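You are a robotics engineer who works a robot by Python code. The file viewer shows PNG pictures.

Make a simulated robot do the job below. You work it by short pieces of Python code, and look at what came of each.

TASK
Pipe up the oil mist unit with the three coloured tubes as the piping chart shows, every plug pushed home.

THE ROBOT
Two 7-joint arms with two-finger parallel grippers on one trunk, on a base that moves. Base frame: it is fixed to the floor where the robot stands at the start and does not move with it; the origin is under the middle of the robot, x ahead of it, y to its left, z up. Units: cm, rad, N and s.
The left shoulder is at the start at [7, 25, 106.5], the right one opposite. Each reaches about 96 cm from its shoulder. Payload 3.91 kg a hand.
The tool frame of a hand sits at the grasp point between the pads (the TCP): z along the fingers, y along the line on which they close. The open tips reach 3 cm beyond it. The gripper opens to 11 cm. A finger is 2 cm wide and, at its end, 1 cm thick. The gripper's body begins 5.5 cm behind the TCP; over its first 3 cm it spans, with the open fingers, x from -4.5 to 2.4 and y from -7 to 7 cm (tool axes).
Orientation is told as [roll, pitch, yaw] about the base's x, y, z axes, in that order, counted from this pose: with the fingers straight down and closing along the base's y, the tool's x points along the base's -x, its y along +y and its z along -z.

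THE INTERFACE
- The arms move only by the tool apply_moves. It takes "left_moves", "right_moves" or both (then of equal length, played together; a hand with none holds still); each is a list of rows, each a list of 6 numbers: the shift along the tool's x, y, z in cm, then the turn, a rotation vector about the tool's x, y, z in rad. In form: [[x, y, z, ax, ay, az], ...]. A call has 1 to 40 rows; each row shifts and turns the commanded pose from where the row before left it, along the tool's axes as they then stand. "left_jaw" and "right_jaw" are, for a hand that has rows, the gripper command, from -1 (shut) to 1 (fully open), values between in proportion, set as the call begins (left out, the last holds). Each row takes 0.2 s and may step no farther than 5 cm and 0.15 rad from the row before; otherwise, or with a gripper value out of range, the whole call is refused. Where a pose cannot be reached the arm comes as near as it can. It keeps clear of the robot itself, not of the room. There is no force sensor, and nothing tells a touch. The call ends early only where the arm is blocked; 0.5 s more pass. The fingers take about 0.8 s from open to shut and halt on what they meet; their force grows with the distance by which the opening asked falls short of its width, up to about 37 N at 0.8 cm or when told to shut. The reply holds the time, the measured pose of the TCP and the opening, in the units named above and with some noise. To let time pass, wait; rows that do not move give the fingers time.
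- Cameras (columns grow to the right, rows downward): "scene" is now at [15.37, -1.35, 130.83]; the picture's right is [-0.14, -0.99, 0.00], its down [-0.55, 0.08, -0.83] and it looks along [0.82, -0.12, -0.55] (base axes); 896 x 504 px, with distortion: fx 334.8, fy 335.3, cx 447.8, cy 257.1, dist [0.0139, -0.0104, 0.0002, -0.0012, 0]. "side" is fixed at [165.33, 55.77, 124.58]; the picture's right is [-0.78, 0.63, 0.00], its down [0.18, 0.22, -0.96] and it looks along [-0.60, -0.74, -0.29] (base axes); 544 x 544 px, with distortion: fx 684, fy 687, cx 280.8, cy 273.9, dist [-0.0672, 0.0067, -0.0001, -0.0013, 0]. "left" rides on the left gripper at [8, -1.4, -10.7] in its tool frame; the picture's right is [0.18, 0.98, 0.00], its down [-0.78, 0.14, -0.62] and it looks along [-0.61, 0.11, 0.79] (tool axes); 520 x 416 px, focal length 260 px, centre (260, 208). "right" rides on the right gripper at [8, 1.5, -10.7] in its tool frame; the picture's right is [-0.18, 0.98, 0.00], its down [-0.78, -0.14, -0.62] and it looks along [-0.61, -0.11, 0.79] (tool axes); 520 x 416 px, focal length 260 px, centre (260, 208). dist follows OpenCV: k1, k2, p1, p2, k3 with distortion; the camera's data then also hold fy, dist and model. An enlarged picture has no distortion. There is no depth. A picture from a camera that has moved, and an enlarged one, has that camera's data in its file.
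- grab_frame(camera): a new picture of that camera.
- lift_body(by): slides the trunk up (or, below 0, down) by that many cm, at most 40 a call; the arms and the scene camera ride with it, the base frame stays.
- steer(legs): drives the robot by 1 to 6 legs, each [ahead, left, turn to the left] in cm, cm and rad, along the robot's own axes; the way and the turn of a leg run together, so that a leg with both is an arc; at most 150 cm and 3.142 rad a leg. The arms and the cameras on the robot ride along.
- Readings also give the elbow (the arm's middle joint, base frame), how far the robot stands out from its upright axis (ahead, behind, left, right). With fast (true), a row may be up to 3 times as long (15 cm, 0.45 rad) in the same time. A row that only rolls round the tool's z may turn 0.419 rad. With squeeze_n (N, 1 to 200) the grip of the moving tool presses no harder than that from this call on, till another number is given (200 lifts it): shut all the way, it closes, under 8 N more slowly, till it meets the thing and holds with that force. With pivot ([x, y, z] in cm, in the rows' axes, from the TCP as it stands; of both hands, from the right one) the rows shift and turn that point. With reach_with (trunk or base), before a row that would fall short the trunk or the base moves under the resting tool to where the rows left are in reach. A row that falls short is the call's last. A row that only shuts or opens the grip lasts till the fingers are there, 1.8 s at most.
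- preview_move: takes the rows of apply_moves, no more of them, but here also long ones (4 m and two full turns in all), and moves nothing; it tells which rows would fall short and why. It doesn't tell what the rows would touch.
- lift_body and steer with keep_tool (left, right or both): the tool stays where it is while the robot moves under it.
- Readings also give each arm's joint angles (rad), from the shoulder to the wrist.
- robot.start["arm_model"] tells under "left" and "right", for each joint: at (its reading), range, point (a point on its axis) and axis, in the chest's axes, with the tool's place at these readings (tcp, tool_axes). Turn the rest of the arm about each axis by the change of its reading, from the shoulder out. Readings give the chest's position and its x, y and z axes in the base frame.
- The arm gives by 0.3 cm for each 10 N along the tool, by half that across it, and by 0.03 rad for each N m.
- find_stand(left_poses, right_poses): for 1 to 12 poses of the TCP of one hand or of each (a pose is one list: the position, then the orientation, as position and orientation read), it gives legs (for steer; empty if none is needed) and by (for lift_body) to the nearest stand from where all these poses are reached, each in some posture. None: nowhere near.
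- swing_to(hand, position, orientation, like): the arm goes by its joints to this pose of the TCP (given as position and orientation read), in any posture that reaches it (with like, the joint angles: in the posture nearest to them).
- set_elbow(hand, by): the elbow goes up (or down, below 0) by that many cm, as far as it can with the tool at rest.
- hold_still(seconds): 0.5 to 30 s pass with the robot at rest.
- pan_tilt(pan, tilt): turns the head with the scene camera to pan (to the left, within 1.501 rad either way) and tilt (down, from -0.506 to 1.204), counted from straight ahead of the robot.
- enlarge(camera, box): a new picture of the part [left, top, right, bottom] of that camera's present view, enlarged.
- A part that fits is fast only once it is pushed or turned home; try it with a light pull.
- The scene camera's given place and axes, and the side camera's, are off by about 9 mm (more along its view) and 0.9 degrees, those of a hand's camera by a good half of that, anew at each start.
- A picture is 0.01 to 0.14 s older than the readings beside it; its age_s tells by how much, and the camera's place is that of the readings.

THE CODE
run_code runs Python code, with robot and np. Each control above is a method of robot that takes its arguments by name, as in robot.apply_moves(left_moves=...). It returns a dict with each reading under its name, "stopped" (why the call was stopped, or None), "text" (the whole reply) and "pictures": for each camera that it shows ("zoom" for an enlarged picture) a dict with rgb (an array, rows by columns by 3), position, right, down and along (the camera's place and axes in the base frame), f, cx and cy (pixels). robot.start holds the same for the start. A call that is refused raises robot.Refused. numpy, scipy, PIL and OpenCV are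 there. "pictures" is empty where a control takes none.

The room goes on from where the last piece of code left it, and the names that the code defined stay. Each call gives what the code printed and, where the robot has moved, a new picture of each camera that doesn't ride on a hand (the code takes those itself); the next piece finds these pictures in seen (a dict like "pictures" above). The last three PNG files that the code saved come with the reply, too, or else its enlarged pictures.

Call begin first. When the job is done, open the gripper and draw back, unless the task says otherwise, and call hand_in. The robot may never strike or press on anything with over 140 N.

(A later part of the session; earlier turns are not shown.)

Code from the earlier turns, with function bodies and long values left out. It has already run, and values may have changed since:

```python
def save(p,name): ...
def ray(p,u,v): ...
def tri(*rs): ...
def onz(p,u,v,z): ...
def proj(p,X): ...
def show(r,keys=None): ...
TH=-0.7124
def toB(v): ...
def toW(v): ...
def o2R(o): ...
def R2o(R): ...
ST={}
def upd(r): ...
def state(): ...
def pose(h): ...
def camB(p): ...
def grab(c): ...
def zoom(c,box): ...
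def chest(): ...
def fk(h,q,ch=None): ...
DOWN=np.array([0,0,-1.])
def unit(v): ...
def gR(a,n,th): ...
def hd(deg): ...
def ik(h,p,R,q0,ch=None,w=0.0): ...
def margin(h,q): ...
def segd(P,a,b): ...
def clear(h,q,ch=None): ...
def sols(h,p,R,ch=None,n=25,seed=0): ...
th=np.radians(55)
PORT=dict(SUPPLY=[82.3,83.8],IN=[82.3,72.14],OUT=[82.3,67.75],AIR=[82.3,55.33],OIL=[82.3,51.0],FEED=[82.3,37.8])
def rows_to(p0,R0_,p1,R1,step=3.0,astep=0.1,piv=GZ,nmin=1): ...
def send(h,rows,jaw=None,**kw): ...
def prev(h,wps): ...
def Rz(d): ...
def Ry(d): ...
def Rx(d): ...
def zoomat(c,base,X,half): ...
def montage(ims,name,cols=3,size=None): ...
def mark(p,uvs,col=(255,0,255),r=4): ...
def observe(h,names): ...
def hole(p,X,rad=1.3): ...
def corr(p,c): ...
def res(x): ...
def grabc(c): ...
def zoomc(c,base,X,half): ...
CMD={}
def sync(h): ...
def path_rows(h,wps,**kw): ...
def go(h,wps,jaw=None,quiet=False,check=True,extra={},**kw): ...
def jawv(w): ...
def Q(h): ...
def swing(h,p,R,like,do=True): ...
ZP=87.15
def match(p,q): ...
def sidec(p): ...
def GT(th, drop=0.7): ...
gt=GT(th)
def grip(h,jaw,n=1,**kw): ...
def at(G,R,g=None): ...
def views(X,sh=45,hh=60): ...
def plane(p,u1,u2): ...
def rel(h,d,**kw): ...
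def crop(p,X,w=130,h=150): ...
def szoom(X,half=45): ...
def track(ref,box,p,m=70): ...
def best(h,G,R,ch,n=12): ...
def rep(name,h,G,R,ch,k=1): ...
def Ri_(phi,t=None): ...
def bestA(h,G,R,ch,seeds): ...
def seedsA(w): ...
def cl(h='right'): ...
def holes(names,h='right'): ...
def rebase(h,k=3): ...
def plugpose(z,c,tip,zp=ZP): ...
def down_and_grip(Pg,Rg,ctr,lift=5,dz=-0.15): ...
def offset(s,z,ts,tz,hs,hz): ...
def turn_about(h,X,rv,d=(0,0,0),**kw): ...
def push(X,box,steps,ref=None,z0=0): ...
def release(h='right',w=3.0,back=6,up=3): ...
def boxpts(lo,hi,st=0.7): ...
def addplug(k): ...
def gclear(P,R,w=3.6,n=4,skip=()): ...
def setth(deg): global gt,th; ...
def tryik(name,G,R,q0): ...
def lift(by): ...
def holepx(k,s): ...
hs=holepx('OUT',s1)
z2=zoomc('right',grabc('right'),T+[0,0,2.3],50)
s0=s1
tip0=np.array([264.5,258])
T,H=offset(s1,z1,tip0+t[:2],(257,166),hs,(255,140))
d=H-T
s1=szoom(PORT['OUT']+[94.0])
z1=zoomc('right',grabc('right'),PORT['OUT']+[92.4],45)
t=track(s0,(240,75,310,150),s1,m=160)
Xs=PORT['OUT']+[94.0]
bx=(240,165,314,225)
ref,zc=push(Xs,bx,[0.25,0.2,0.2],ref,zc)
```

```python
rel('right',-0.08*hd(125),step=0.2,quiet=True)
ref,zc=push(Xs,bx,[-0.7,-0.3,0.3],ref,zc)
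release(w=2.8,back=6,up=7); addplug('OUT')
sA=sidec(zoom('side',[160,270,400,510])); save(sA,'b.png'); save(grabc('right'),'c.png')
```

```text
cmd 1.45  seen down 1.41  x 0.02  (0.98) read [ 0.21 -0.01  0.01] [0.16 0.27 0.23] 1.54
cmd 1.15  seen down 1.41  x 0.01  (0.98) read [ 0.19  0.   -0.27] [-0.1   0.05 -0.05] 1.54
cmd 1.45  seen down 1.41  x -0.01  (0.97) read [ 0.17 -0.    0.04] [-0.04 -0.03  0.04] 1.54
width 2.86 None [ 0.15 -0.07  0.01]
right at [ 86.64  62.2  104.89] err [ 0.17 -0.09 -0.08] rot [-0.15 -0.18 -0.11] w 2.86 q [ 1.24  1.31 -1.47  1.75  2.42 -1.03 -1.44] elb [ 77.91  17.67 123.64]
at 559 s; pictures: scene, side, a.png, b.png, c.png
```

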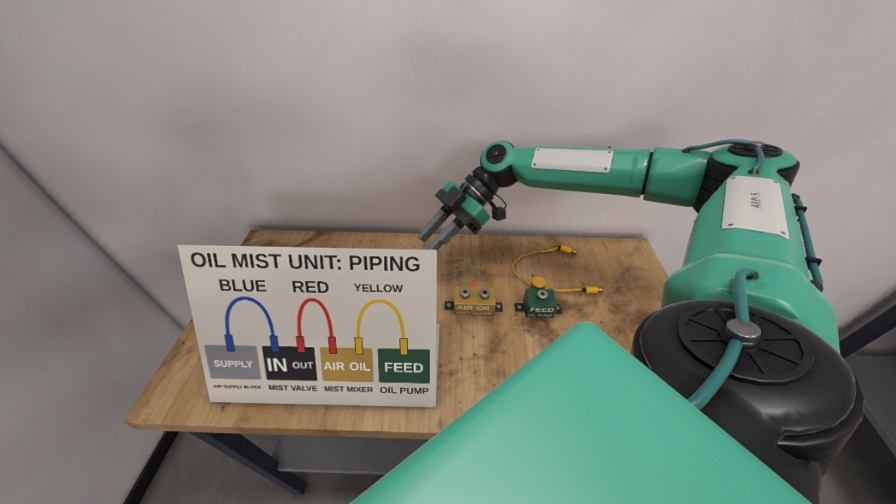

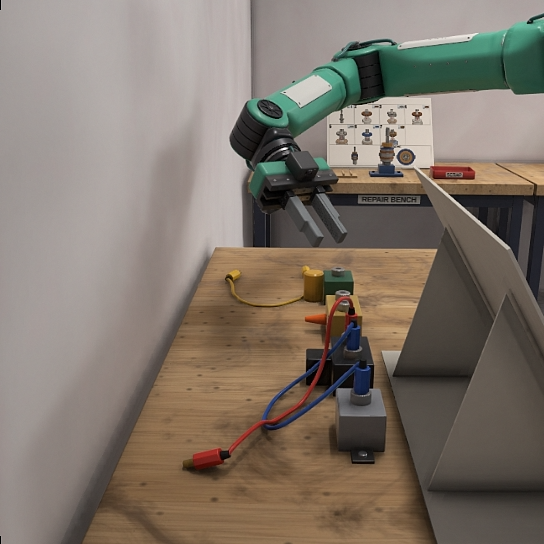

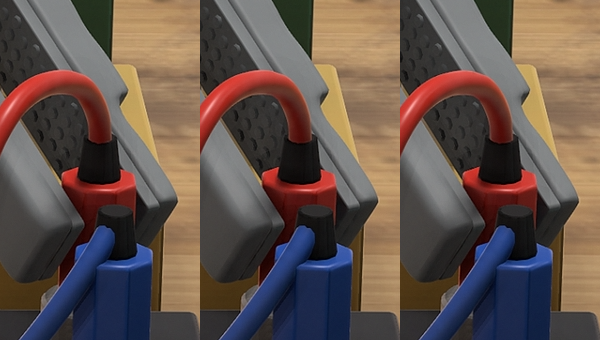

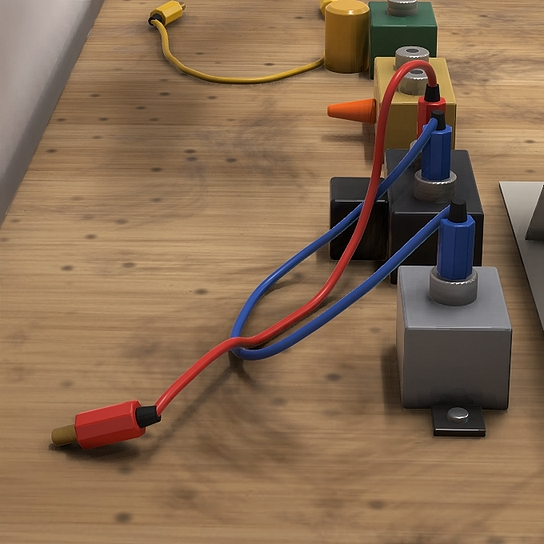

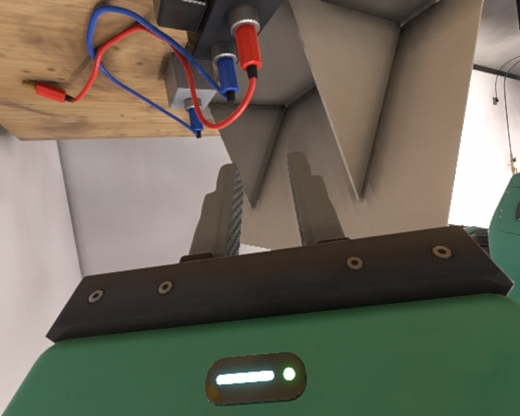

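```python
T=onz(sA,54,438,ZP);B=onz(sA,158,413,ZP); a=unit(T-B); ctr=T-2.75*a; print(ctr,a,np.linalg.norm(T-B),np.degrees(np.arctan2(a[1],a[0])))
Rg=gR(a,DOWN,th)
q=tryik('pickB',ctr,Rg,[1.4,.6,-1.8,1.4,1.2,-0.9,-2.6])
q=tryik('pickA',ctr,Rg,[1.4,.6,-1.8,1.4,-2,0.9,1])
rows,_,_=path_rows('right',[at([93,78,106],gR(hd(-10),DOWN,np.pi/2)),at(ctr+[0,0,7],Rg),at(ctr,Rg)],step=4.5,astep=.14)
print(robot.preview_move(right_moves=rows)['text'])
```

```text
[98.09 90.71 87.15] [0.9  0.45 0.  ] 4.860906826379513 26.431685733227305
pickB [ 1.33  0.42 -1.77  1.18  0.84 -0.97 -1.82] e 0.00 marg 0.80 [ 3.71  8.31 12.24] elb [ 82.2  51.  118. ] [(3.8, 'plugSUPPLY', 'wrist'), (4.7, 'plugSUPPLY', 'motor')]
pickA [ 1.36  0.41 -1.84  1.18 -2.27  0.94  1.35] e 0.00 marg 0.59 [ 4.02  8.31 12.25] elb [ 82.34  51.47 119.23] [(3.8, 'plugSUPPLY', 'wrist'), (4.7, 'plugSUPPLY', 'motor')]
every row is in reach
at 559 s; pictures: scene, side
```

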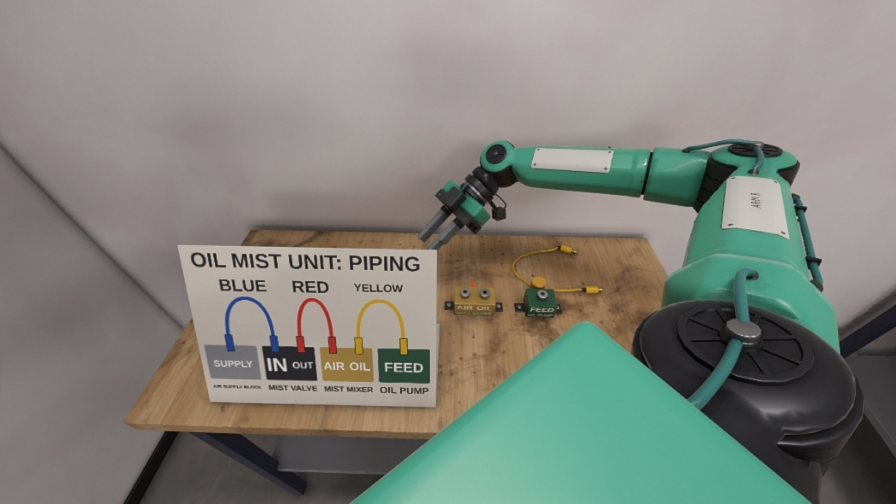

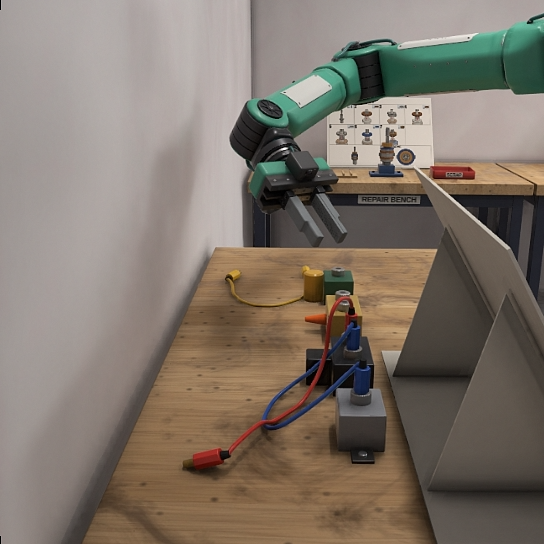

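```python
go('right',[at([93,72,110],Ri_(110))],step=2);
lift(-4)
go('right',[at([94,80,104],gR(hd(-10),DOWN,np.pi/2))],step=2,jaw=jawv(4.2));cl()
go('right',[at(ctr+[0,0,7],Rg)],step=2);cl()
b=grabc('right'); zA=zoomc('right',b,ctr,50); save(zA,'b.png'); zS=szoom(ctr); save(zS,'c.png')
```

```text
right at [ 93.84  69.58 111.35] err [ 0.04 -0.23  0.19] rot [0.03 0.08 0.24] w 2.86 q [ 1.41  1.17 -1.48  1.61  2.33 -0.93 -1.12] elb [ 81.2   22.61 124.65]
[-0.08 -0.2   0.33]
right at [ 94.35  79.98 106.92] err [-0.04  0.05  0.35] rot [-0.08 -0.1   0.02] w 4.24 q [ 1.71  0.62 -1.72  1.32  1.69 -1.53 -1.6 ] elb [ 84.53  43.53 127.18]
   clear chart/wall/table [14.13  4.43 33.29] margin 0.48
right at [97.05 90.11 96.69] err [-0.01 -0.08  0.21] rot [-0.01  0.12 -0.11] w 4.24 q [ 1.6   0.47 -1.91  1.34  1.04 -1.03 -1.8 ] elb [ 83.73  50.   123.65]
   clear chart/wall/table [ 6.3   8.68 19.79] margin 0.66
at 567 s; pictures: scene, side, b.png, c.png
```

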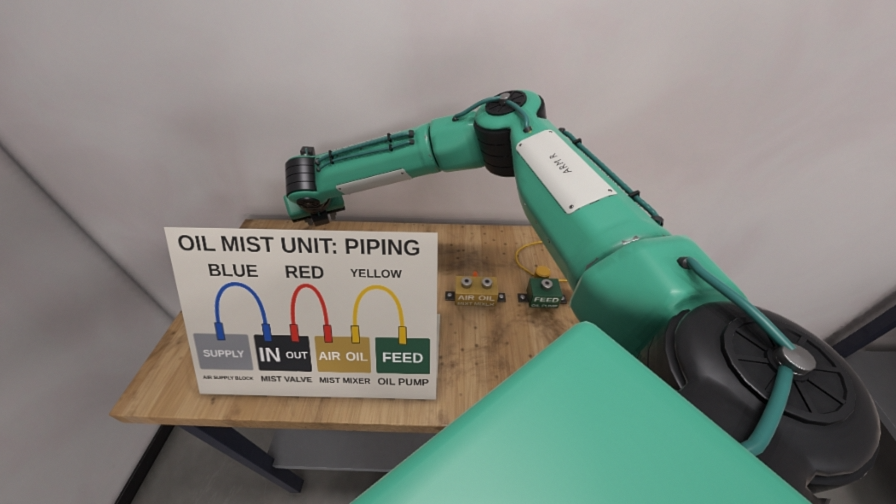

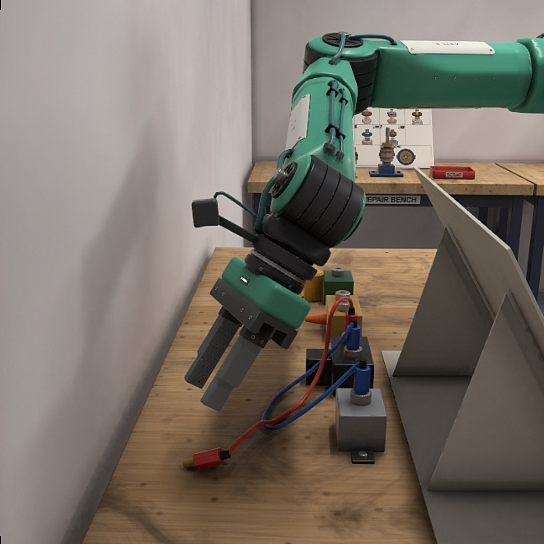

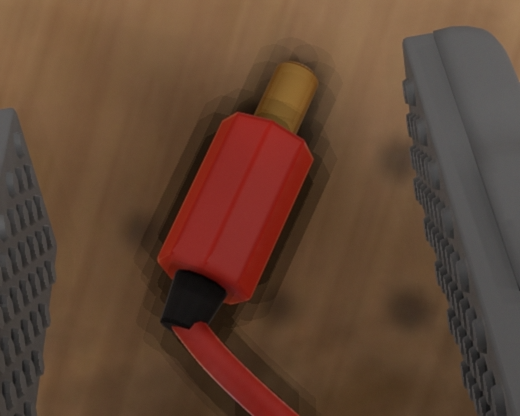

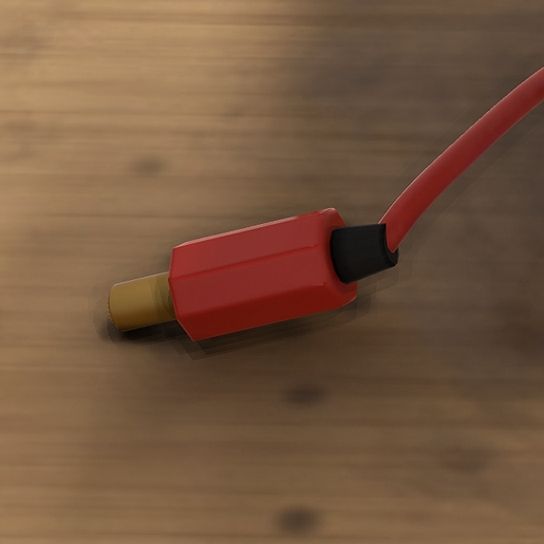

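```python
rebase('right',3)
T,e1=tri(ray(zS,113,309),ray(zA,300,68)); B,e2=tri(ray(zS,392,245),ray(zA,183,320)); a=unit(T-B); print(T,B,e1,e2,a,np.linalg.norm(T-B),'slope',np.degrees(np.arcsin(a[2])),'yaw',np.degrees(np.arctan2(a[1],a[0])))
ctr=(T+B)/2-0.2*a; print(ctr)
for t in(55,50,45):
    Rg=gR(a,DOWN,np.radians(t)); g=GT(np.radians(t)); Pg=ctr-0.4*a-Rg@g
    q,e=ik('right',Pg,Rg,Q('right')); print(t,g,'low corner',[(Pg+Rg@np.array([x,0,3]))[2].round(2) for x in(-1,1)],q,np.array(clear('right',q)),gclear(Pg,Rg,n=2))
```

```text
rebase [-0.   -0.09  0.25] [-0.02  0.03  0.05]
[100.71  90.83  86.45] [96.01 91.26 88.03] [0.08 0.08] [0.01 0.01] [ 0.94 -0.09 -0.32] 4.975134274434355 slope -18.521015588714832 yaw -5.249608070536038
[98.17 91.06 87.3 ]
55 [-0.39  0.    2.57] low corner [np.float64(86.85), np.float64(87.42)] [ 1.46  0.24 -1.82  0.85  1.38 -1.24 -1.68] [ 1.29  4.31 15.43] [(7.7, 'supply', 'motor'), (8.6, 'plugSUPPLY', 'motor')]
50 [-0.46  0.    2.54] low corner [np.float64(86.81), np.float64(87.54)] [ 1.46  0.25 -1.84  0.91  1.28 -1.24 -1.59] [ 1.5   5.63 14.84] [(7.0, 'supply', 'motor'), (7.8, 'plugSUPPLY', 'body')]
45 [-0.51  0.    2.51] low corner [np.float64(86.77), np.float64(87.66)] [ 1.46  0.25 -1.86  0.96  1.18 -1.24 -1.51] [ 1.55  6.98 14.1 ] [(6.4, 'supply', 'motor'), (6.7, 'plugSUPPLY', 'body')]
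at 567 s; pictures: none, as the robot has not moved
```

```python
setth(52)
Rg=gR(a,DOWN,th); nn=unit(DOWN-(DOWN@a)*a); Pg=ctr-0.35*a+0.25*nn-Rg@gt
c0,C0=chest()
for dy,dh,dz in[(0,0,0),(5,0,0),(0,10,0),(5,10,0),(0,0,6),(5,10,4)]:
    ch=(c0+[0,dy,dz],Rz(dh)@C0); q,e=ik('right',Pg,Rg,Q('right'),ch); print(dy,dh,dz,q,np.array(clear('right',q,ch)),fk('right',q,ch)[2][3])
```

```text
0 0 0 [ 1.45  0.25 -1.83  0.89  1.31 -1.24 -1.62] [ 1.3   5.13 14.84] [ 80.15  57.9  118.24]
5 0 0 [ 1.47  0.4  -1.85  1.1   1.28 -1.24 -1.55] [ 2.48  5.12 14.84] [ 82.55  57.53 119.17]
0 10 0 [ 1.48  0.55 -1.85  1.14  1.28 -1.25 -1.49] [ 3.61  5.13 14.84] [ 84.65  57.2  119.55]
5 10 0 [ 1.5   0.68 -1.88  1.31  1.25 -1.24 -1.44] [ 3.7   5.13 14.84] [ 86.17  57.26 120.4 ]
0 0 6 [ 1.36  0.2  -1.84  0.77  1.29 -1.16 -1.65] [ 2.39  5.13 14.84] [ 78.71  59.23 120.59]
5 10 4 [ 1.44  0.65 -1.89  1.26  1.22 -1.18 -1.43] [ 5.43  5.13 14.84] [ 85.77  58.11 122.37]
at 567 s; pictures: none, as the robot has not moved
```

```python
rel('right',[-2,0,2],step=1)
r=upd(robot.steer(legs=[[2.5,3.1,0.16]],keep_tool='right')); print(r['stopped'],chest()[0],pose('right')[0]-CMD['right'][0])
r=upd(robot.lift_body(by=4,keep_tool='right')); print(r['stopped'],chest()[0],pose('right')[0]-CMD['right'][0]); sync('right');sync('left');cl()
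go('right',[(Pg+[0,0,4],Rg)],step=1.5,astep=0.06);cl()
b=grabc('right'); zA=zoomc('right',b,ctr,55); save(zA,'b.png'); zS=szoom(ctr); save(zS,'c.png')
```

```text
right at [95.13 90.23 98.62] err [ 0.07  0.12 -0.11] rot [ 0.06 -0.02 -0.16] w 4.24 q [ 1.63  0.48 -1.9   1.42  1.04 -1.08 -1.77] elb [ 83.67  49.3  124.87]
None [ 23.86  59.07 122.97] [-0.1   0.14  0.02]
None [ 23.93  59.12 126.71] [-0.07  0.14 -0.  ]
   clear chart/wall/table [ 5.14 10.56 21.64] margin 0.57
right at [97.3  91.17 93.83] err [-0.02  0.03  0.1 ] rot [ 0.04 -0.12  0.04] w 4.24 q [ 1.54  0.64 -1.92  1.29  1.28 -1.22 -1.44] elb [ 85.67  56.59 125.2 ]
   clear chart/wall/table [ 7.55  5.29 19.16] margin 0.64
at 575 s; pictures: scene, side, b.png, c.png
```

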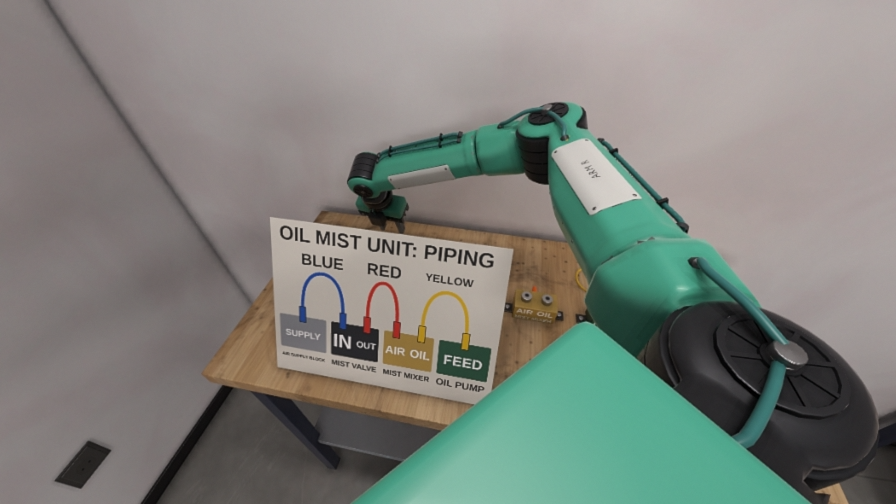

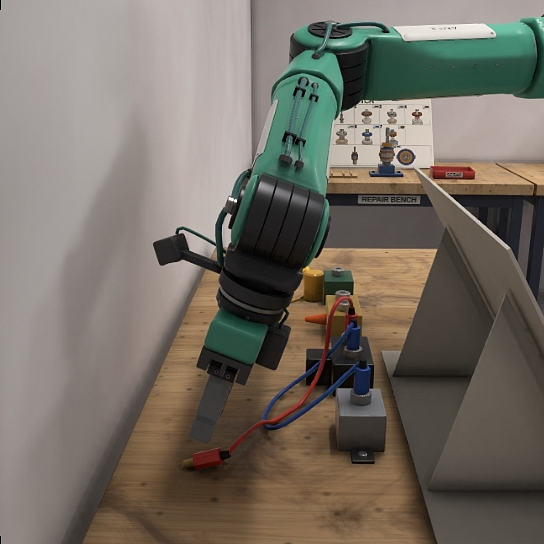

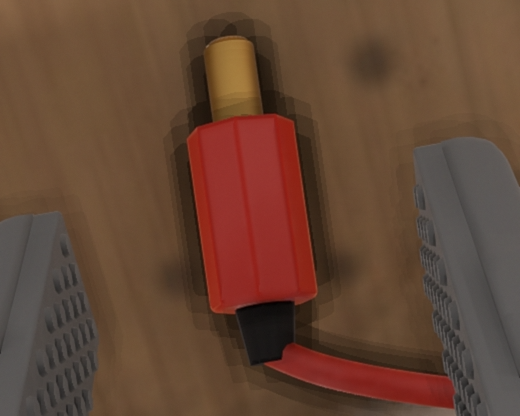

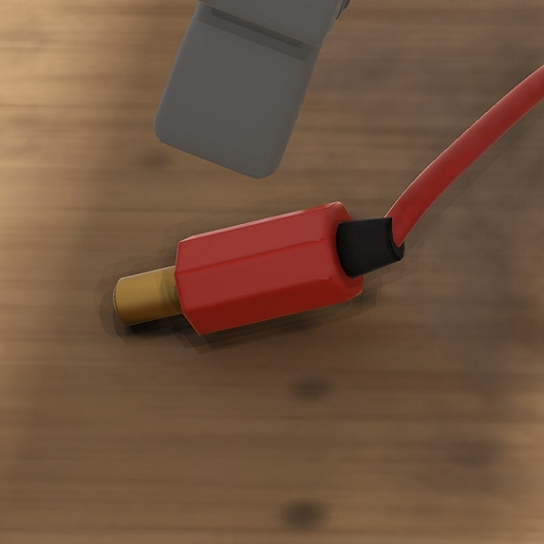

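```python
T,e1=tri(ray(zS,119,303),ray(zA,230,42)); B,e2=tri(ray(zS,398,239),ray(zA,272,357)); a2=unit(T-B); print(T,B,e1,e2,a2)
a=unit(a+a2); ctr=(T+B)/2-0.2*a; Rg=gR(a,DOWN,th); nn=unit(DOWN-(DOWN@a)*a); Pg=ctr-0.35*a+0.3*nn-Rg@gt
print(ctr,[(Pg+Rg@np.array([x,0,3]))[2].round(2) for x in(-1,1)])
go('right',[(Pg+[0,0,1.5],Rg)],step=1.0,jaw=jawv(3.3))
go('right',[(Pg,Rg)],step=0.5);cl()
b=grabc('right'); save(zoomc('right',b,ctr,60),'b.png'); save(szoom(ctr),'c.png')
```

```text
[100.73  90.95  86.54] [96.   91.43 88.13] [0.03 0.03] [0.01 0.01] [ 0.94 -0.1  -0.32]
[98.18 91.21 87.4 ] [np.float64(86.62), np.float64(87.29)]
right at [97.21 91.36 91.17] err [-0.1   0.06 -0.11] rot [-0.   -0.01 -0.15] w 3.35 q [ 1.49  0.61 -1.92  1.25  1.27 -1.19 -1.43] elb [ 85.12  57.7  123.82]
right at [97.42 91.24 89.6 ] err [ 0.11 -0.06 -0.18] rot [-0.11  0.   -0.08] w 3.35 q [ 1.46  0.6  -1.92  1.22  1.26 -1.18 -1.44] elb [ 85.33  58.14 122.7 ]
   clear chart/wall/table [ 5.46  5.19 14.89] margin 0.64
at 577 s; pictures: scene, side, b.png, c.png
```

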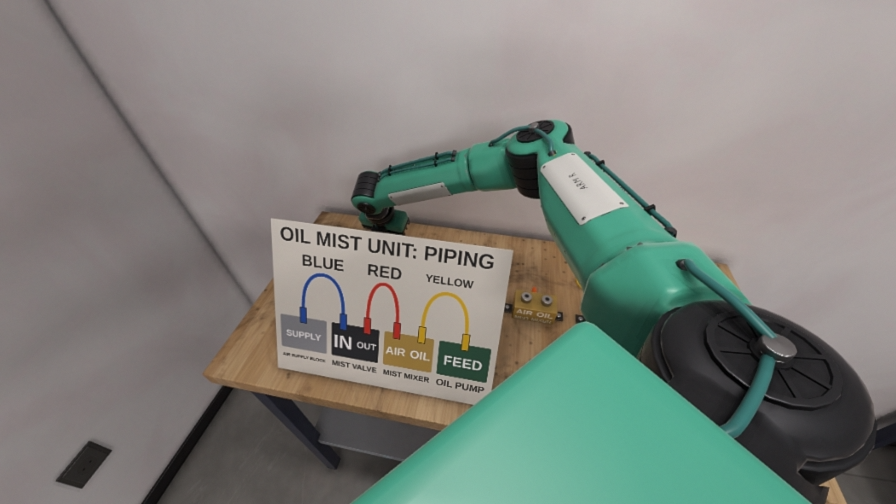

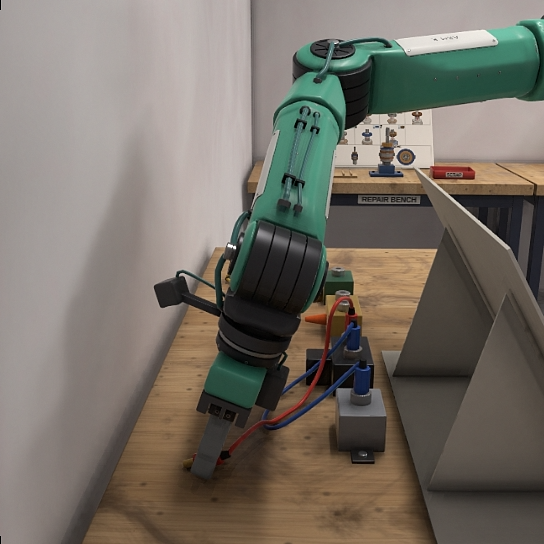

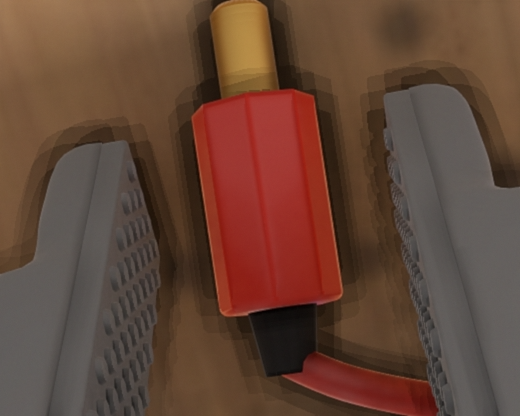

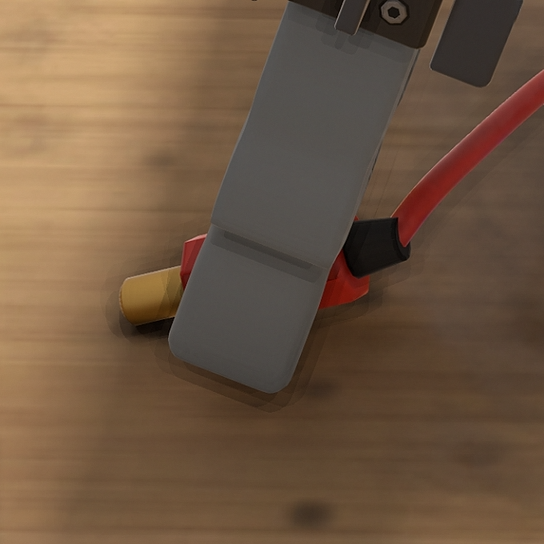

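```python
rel('right',-0.1*a,step=0.3,quiet=True)
grip('right',-1,squeeze_n=15); grip('right',-1,n=2,squeeze_n=200)
rel('right',[-0.5,-1,6],step=0.8)
Gn=CMD['right'][0]+CMD['right'][1]@gt
save(zoomc('right',grabc('right'),Gn,60),'a.png'); save(szoom(Gn),'b.png')
go('right',[at([95,83,101],gR(hd(-25),DOWN,np.radians(85))),at([93,72,105],Ri_(105))],step=1.0,astep=0.05);cl()
save(sidec(zoom('side',[170,220,410,460])),'c.png')
```

```text
width 1.57 None [ 0.11 -0.1  -0.15]
width 1.51 None [ 0.07 -0.09 -0.15]
right at [96.74 90.29 95.72] err [ 0.02 -0.01 -0.09] rot [ 0.12  0.09 -0.06] w 1.51 q [ 1.55  0.67 -1.89  1.35  1.27 -1.27 -1.43] elb [ 85.87  55.84 125.37]
right at [ 93.72  69.75 106.11] err [ 0.13 -0.04 -0.12] rot [ 0.09 -0.01 -0.11] w 1.51 q [ 1.36  1.51 -1.59  1.77  2.35 -0.78 -1.16] elb [ 79.05  23.83 125.79]
   clear chart/wall/table [12.43  5.36 25.1 ] margin 0.52
at 591 s; pictures: scene, side, a.png, b.png, c.png
```

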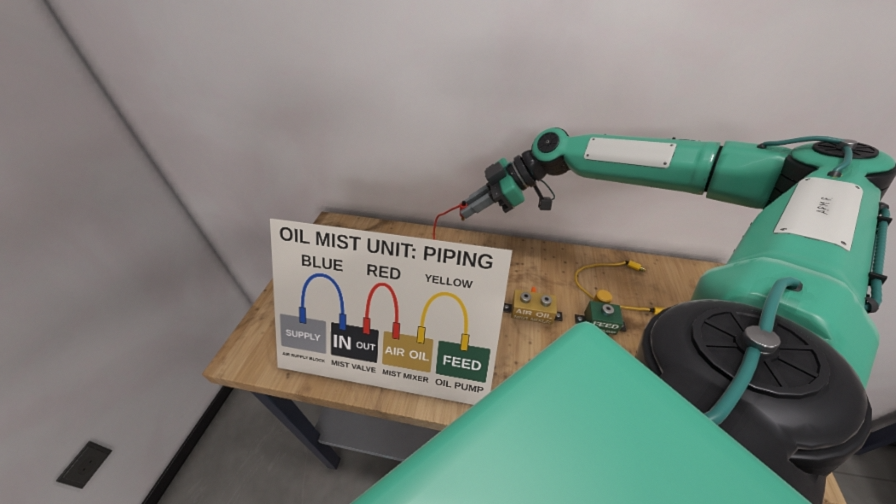

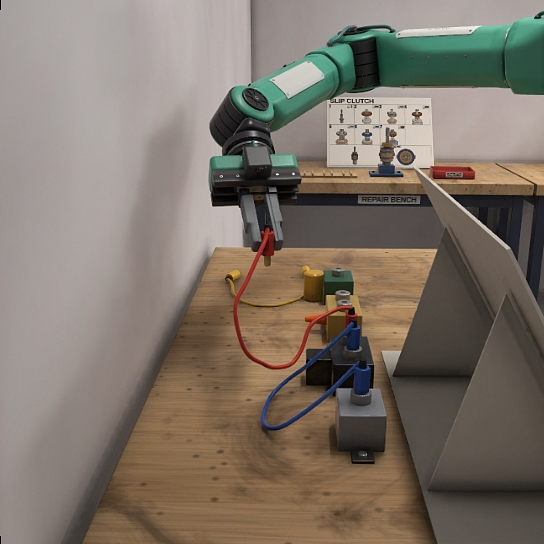

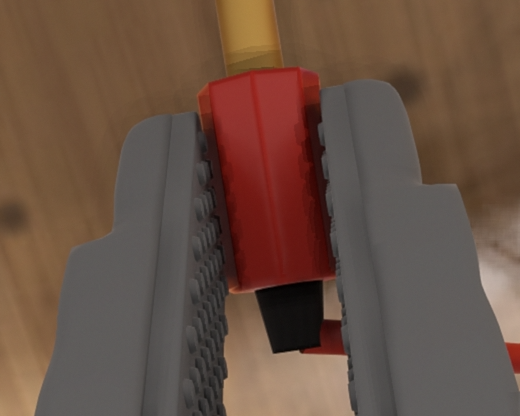

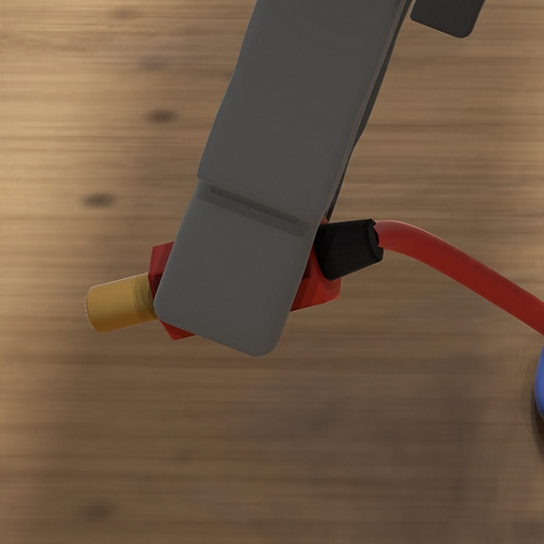

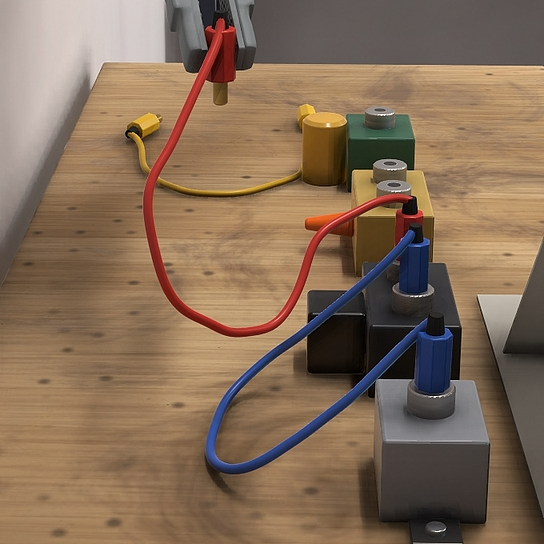

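```python
go('right',[at([90,58,104],Ri_(95))],step=1.0,astep=0.05);cl()
h0=ST['robot x, y, heading'][2]-TH; print('heading',np.degrees(h0))
d=Rz(-np.degrees(h0))@np.array([0,-5,0])
r=upd(robot.steer(legs=[[float(d[0]),float(d[1]),0],[0,0,float(np.radians(10)-h0)]],keep_tool='right')); print(r['stopped'],chest()[0],pose('right')[0]-CMD['right'][0],Q('right'),toB(ST['right_elbow']))
sync('right');sync('left');cl(); print('left',pose('left')[0],np.array(clear('left',Q('left'))))
robot.pan_tilt(pan=-0.25,tilt=0.85)
for p_ in(55,65): q=tryik('AIR%d'%p_,PORT['AIR']+[93.5],Ri_(p_),Q('right'))
```

```text
right at [ 90.23  55.59 104.9 ] err [ 0.03 -0.14 -0.33] rot [ 0.1  -0.24 -0.18] w 1.51 q [ 1.34  1.89 -1.68  1.97  2.44 -0.71 -1.3 ] elb [ 68.53  13.71 128.69]
   clear chart/wall/table [11.67 11.25 24.1 ] margin 0.43
heading 48.094077323281304
None [ 23.96  53.9  126.88] [ 0.13  0.38 -0.33] [ 1.42  0.73 -1.59  1.54  2.2  -0.8  -1.02] [ 69.76  11.35 121.95]
   clear chart/wall/table [11.13 11.14 24.22] margin 0.66
left [ 52.92  99.35 129.7 ] [30.58 58.97 34.85]
AIR55 [ 1.07  0.87 -1.55  2.02  0.53 -0.61  0.77] e 0.02 marg 0.49 [ 6.81 29.77 13.62] elb [ 63.97   6.13 113.81] [(0.5, 'pAIR', 'f2'), (0.8, 'pAIR', 'f1')]
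AIR65 [ 1.22  0.88 -1.71  1.96  0.8  -0.42  0.49] e 0.02 marg 0.55 [ 7.88 27.17 13.62] elb [ 65.21   5.96 117.42] [(0.5, 'pAIR', 'f2'), (0.8, 'pAIR', 'f1')]
at 603 s; pictures: scene, side
```

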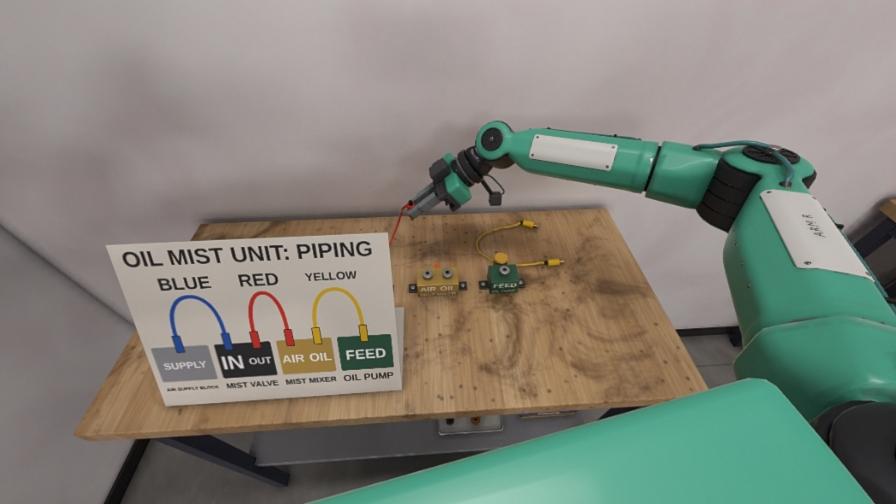

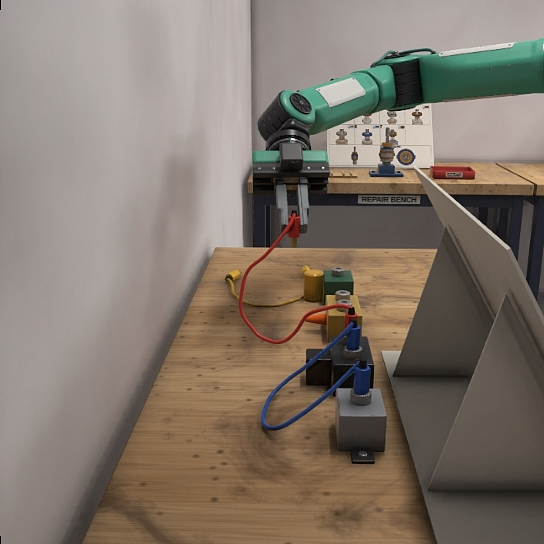

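```python
RI=Ri_(45); g2=gt+np.array([0,0,0])
print(gclear(*at(PORT['AIR']+[93.5],RI),w=2.9,n=6))
go('right',[at([85,55,101],Ri_(65)),at(PORT['AIR']+[99],RI),at(PORT['AIR']+[96.0],RI)],step=0.7,astep=0.05);cl()
robot.hold_still(seconds=0.5)
s1,z1=views(PORT['AIR']+[93.2],hh=60); save(s1,'b.png');save(z1,'c.png')
```

```text
[(0.6, 'pAIR', 'f2'), (0.6, 'pAIR', 'f1'), (1.1, 'pOIL', 'f2'), (1.6, 'mixer', 'f1'), (1.6, 'mixer', 'f2'), (1.9, 'pOIL', 'F2')]
right at [81.2  54.04 97.44] err [0.17 0.13 0.21] rot [-0.15  0.05 -0.03] w 1.51 q [ 1.2   0.84 -1.65  2.11  0.36 -0.81  1.11] elb [ 66.     7.23 116.33]
   clear chart/wall/table [ 4.75 32.34 16.46] margin 0.40
at 609 s; pictures: scene, side, b.png, c.png
```

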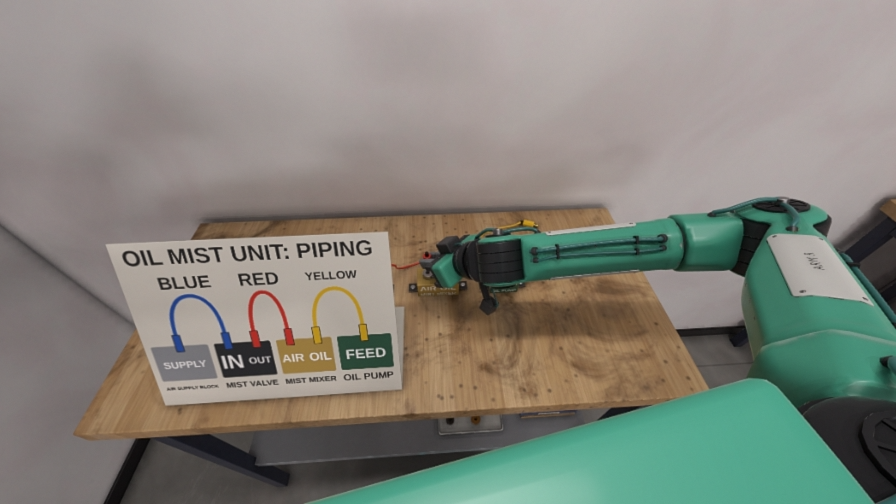

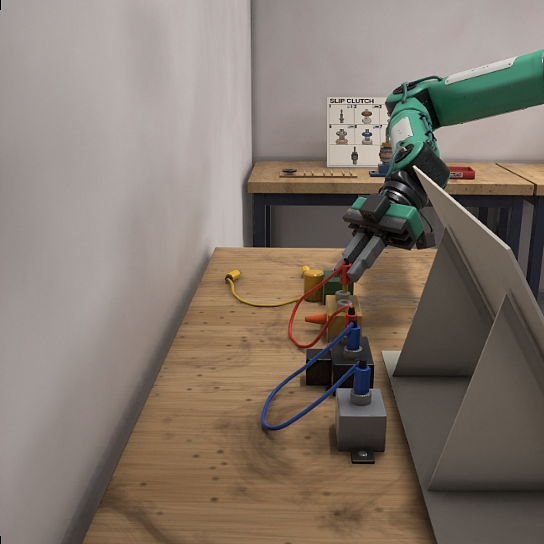

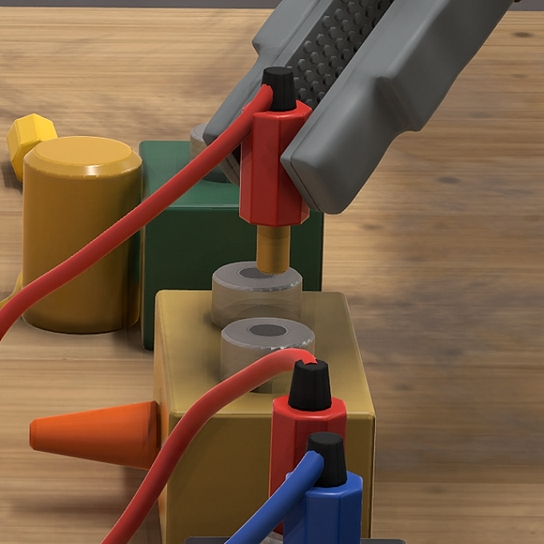

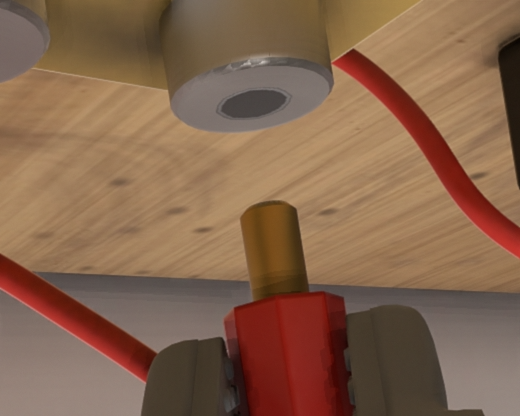

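```python
T,H=offset(s1,z1,(273,269),(268,206),(268,330.5),(253,103))
n1=plane(s1,(279,72),(273,269)); n2=plane(z1,(268,206),(294,400)); ax=unit(np.cross(n1,n2)); print('axis',ax*100)
d=H-T; rel('right',[d[0],d[1],d[2]+0.3],step=0.3)
s1,z1=views(PORT['AIR']+[92.4],hh=45); save(s1,'b.png');save(z1,'c.png')
```

```text
tip [82.58 55.58 93.26] 0.06 hole [82.67 55.68 91.73] 0.04 d [ 0.09  0.09 -1.52] tip in tool [2.01 0.12 4.21]
axis [  0.29   1.72 -99.98]
right at [81.11 54.15 96.12] err [-0.01  0.15  0.11] rot [-0.15  0.05 -0.03] w 1.51 q [ 1.17  0.83 -1.65  2.09  0.34 -0.8   1.11] elb [ 65.67   7.57 115.48]
at 611 s; pictures: scene, side, b.png, c.png
```

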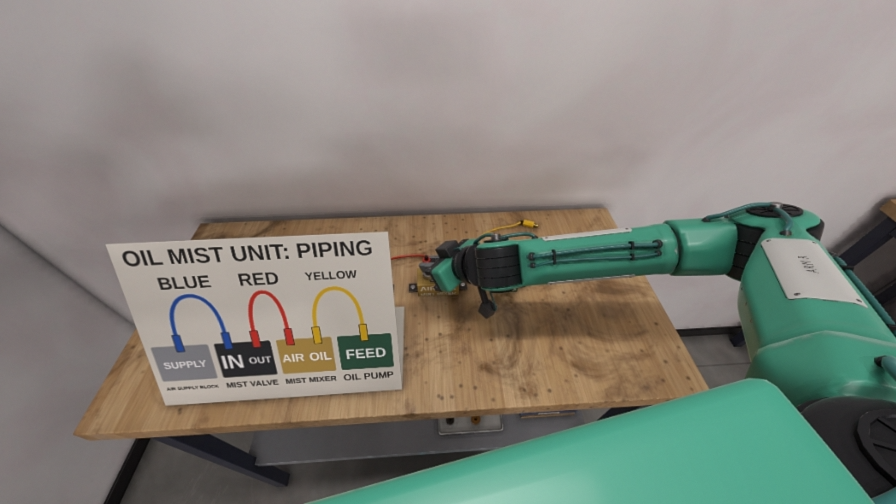

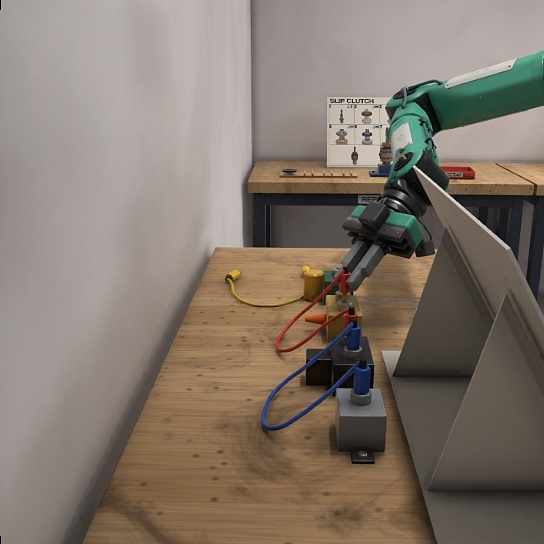

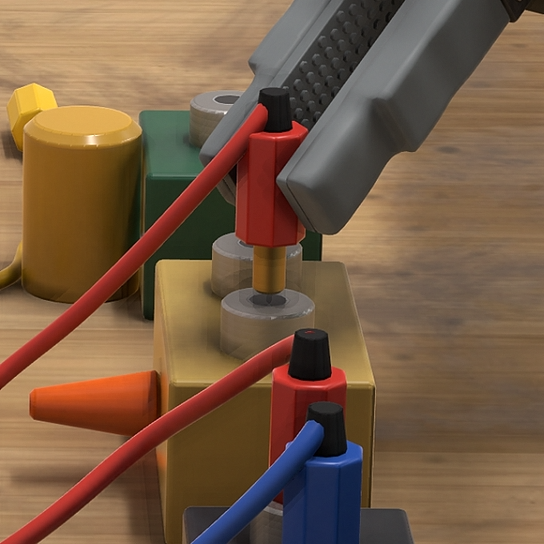

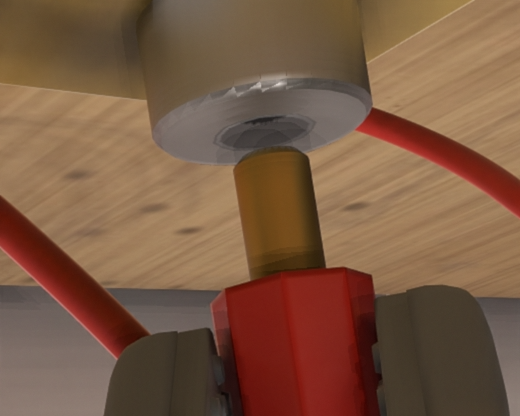

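```python
T,H=offset(s1,z1,(269,288),(271,154),(267.5,299.5),(264,133))
d=H-T; rel('right',[0.8*d[0],0.8*d[1],-0.27],step=0.3,nmin=2)
Xs=PORT['AIR']+[92.4]; bx=(245,98,305,170)
ref,zc=push(Xs,bx,[0.4,0.4,0.4])
```

```text
tip [82.61 55.62 91.95] 0.12 hole [82.65 55.63 91.68] 0.09 d [ 0.05  0.01 -0.26] tip in tool [ 1.99 -0.01  4.23]
right at [81.16 54.05 95.81] err [0.   0.03 0.07] rot [-0.15  0.05 -0.03] w 1.51 q [ 1.17  0.83 -1.66  2.09  0.32 -0.79  1.13] elb [ 66.17   7.14 115.72]
cmd 0.40  seen down 0.24  x -0.11  (0.98) read [-0.08  0.08  0.13] [0.03 0.07 0.03] 1.51
cmd 0.80  seen down 0.59  x -0.10  (0.97) read [-0.03  0.02  0.22] [0.1  0.15 0.11] 1.51
cmd 1.20  seen down 0.82  x -0.14  (0.99) read [-0.21  0.1   0.36] [ 0.25 -0.35 -0.03] 1.51
at 614 s; pictures: scene, side, a.png, b.png
```

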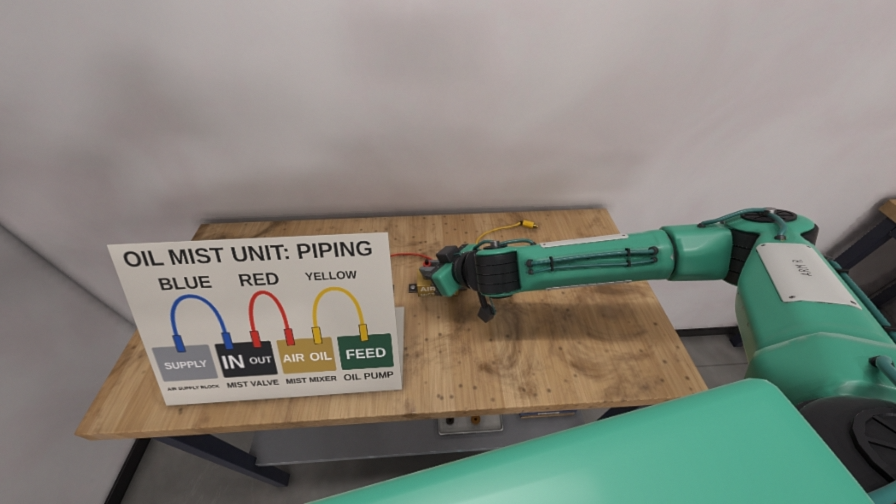

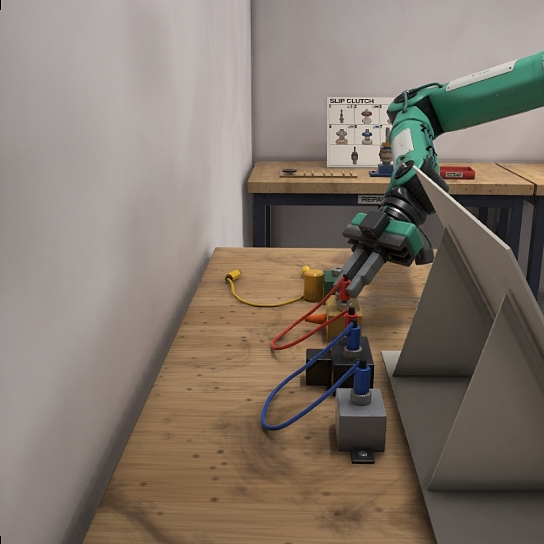

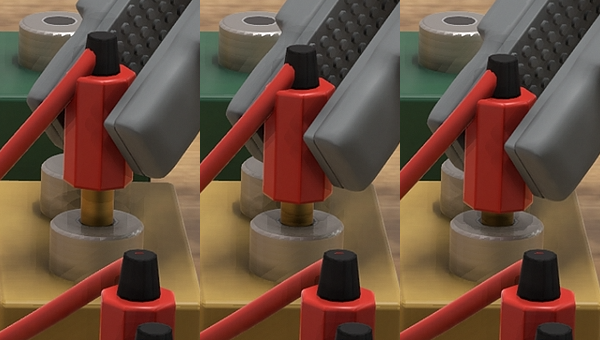

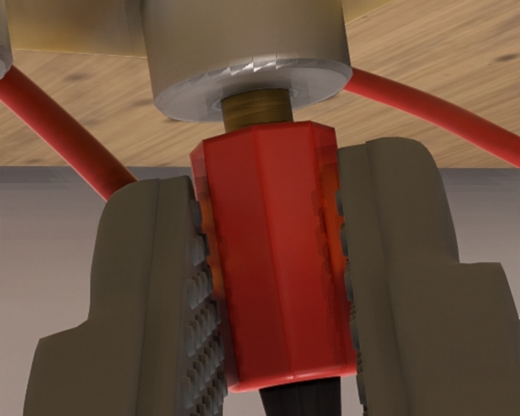

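```python
rel('right',0.08*hd(45),step=0.2,quiet=True)
ref,zc=push(Xs,bx,[0.3,0.25,0.2,0.2],ref,zc)
```

```text
cmd 1.50  seen down 0.85  x -0.14  (0.98) read [-0.05 -0.07  0.62] [ 0.39 -0.29  0.26] 1.51
cmd 1.75  seen down 1.05  x -0.14  (0.96) read [-0.05  0.09  0.59] [ 0.26 -0.26  0.11] 1.51
cmd 1.95  seen down 1.34  x -0.14  (0.98) read [-0.13  0.    0.71] [ 0.21 -0.31  0.02] 1.51
cmd 2.15  seen down 1.34  x -0.14  (0.98) read [-0.13  0.    0.91] [ 0.38 -0.38  0.06] 1.51
at 617 s; pictures: scene, side, a.png, b.png
```

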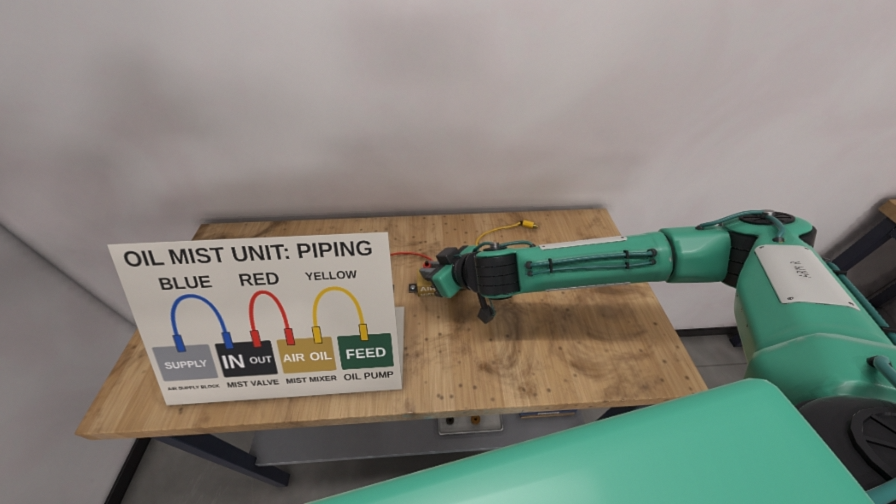

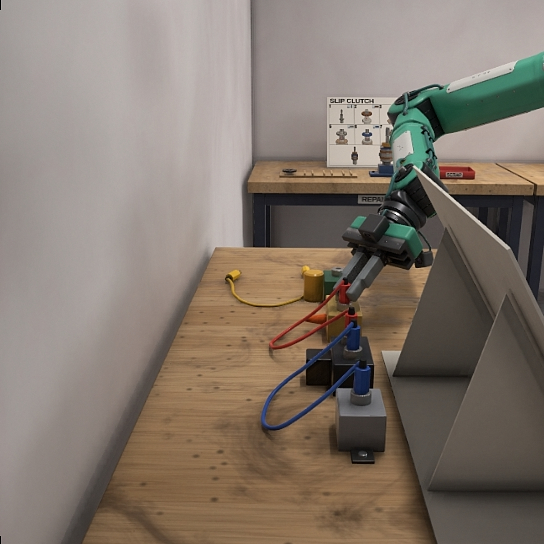

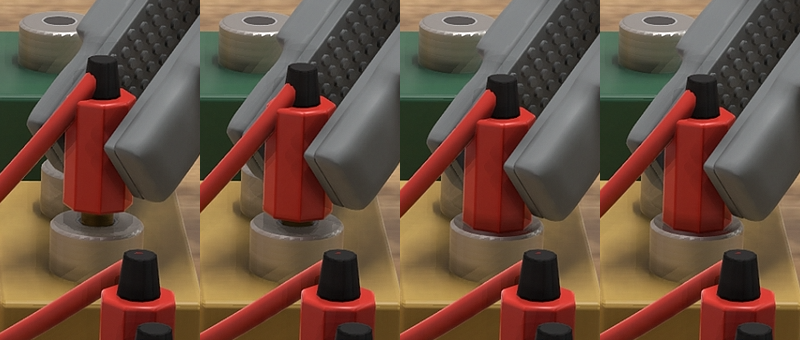

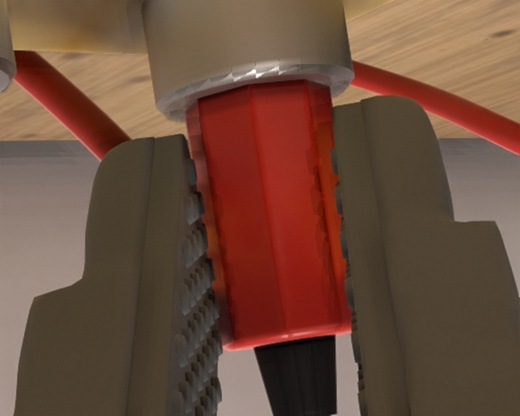

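```python
rel('right',-0.08*hd(45),step=0.2,quiet=True)
ref,zc=push(Xs,bx,[-0.75,-0.35,0.3],ref,zc)
release(w=2.8,back=6,up=6); addplug('AIR')
setth(55)
go('right',[at([91,27,100],gR(hd(-100),DOWN,np.radians(70)))],step=2.5,jaw=jawv(5));cl()
b=grabc('right'); save(b,'c.png'); save(zoom('scene',[400,190,620,330]),'b.png')
```

```text
cmd 1.40  seen down 1.34  x -0.12  (0.97) read [-0.05  0.07  0.17] [ 0.11 -0.16  0.01] 1.51
cmd 1.05  seen down 1.34  x -0.10  (0.97) read [-0.04  0.13 -0.25] [-0.21  0.41  0.18] 1.51
cmd 1.35  seen down 1.34  x -0.10  (0.98) read [-0.06  0.12  0.05] [-0.16  0.21  0.05] 1.51
width 2.79 None [-0.06 -0.09  0.22]
right at [ 77.71  50.72 104.34] err [-0.1   0.06  0.26] rot [-0.16  0.21  0.05] w 2.79 q [ 1.32  0.97 -1.64  2.31  0.51 -0.88  1.08] elb [ 64.1    3.22 120.63]
right at [ 91.07  27.3  102.6 ] err [-0.01 -0.21  0.05] rot [ 0.11  0.25 -0.03] w 4.99 q [ 1.72  0.84 -1.96  1.57  1.51 -1.6  -0.5 ] elb [ 67.65   7.57 130.34]
   clear chart/wall/table [26.38 10.53 27.98] margin 0.41
at 626 s; pictures: scene, side, a.png, c.png, b.png
```

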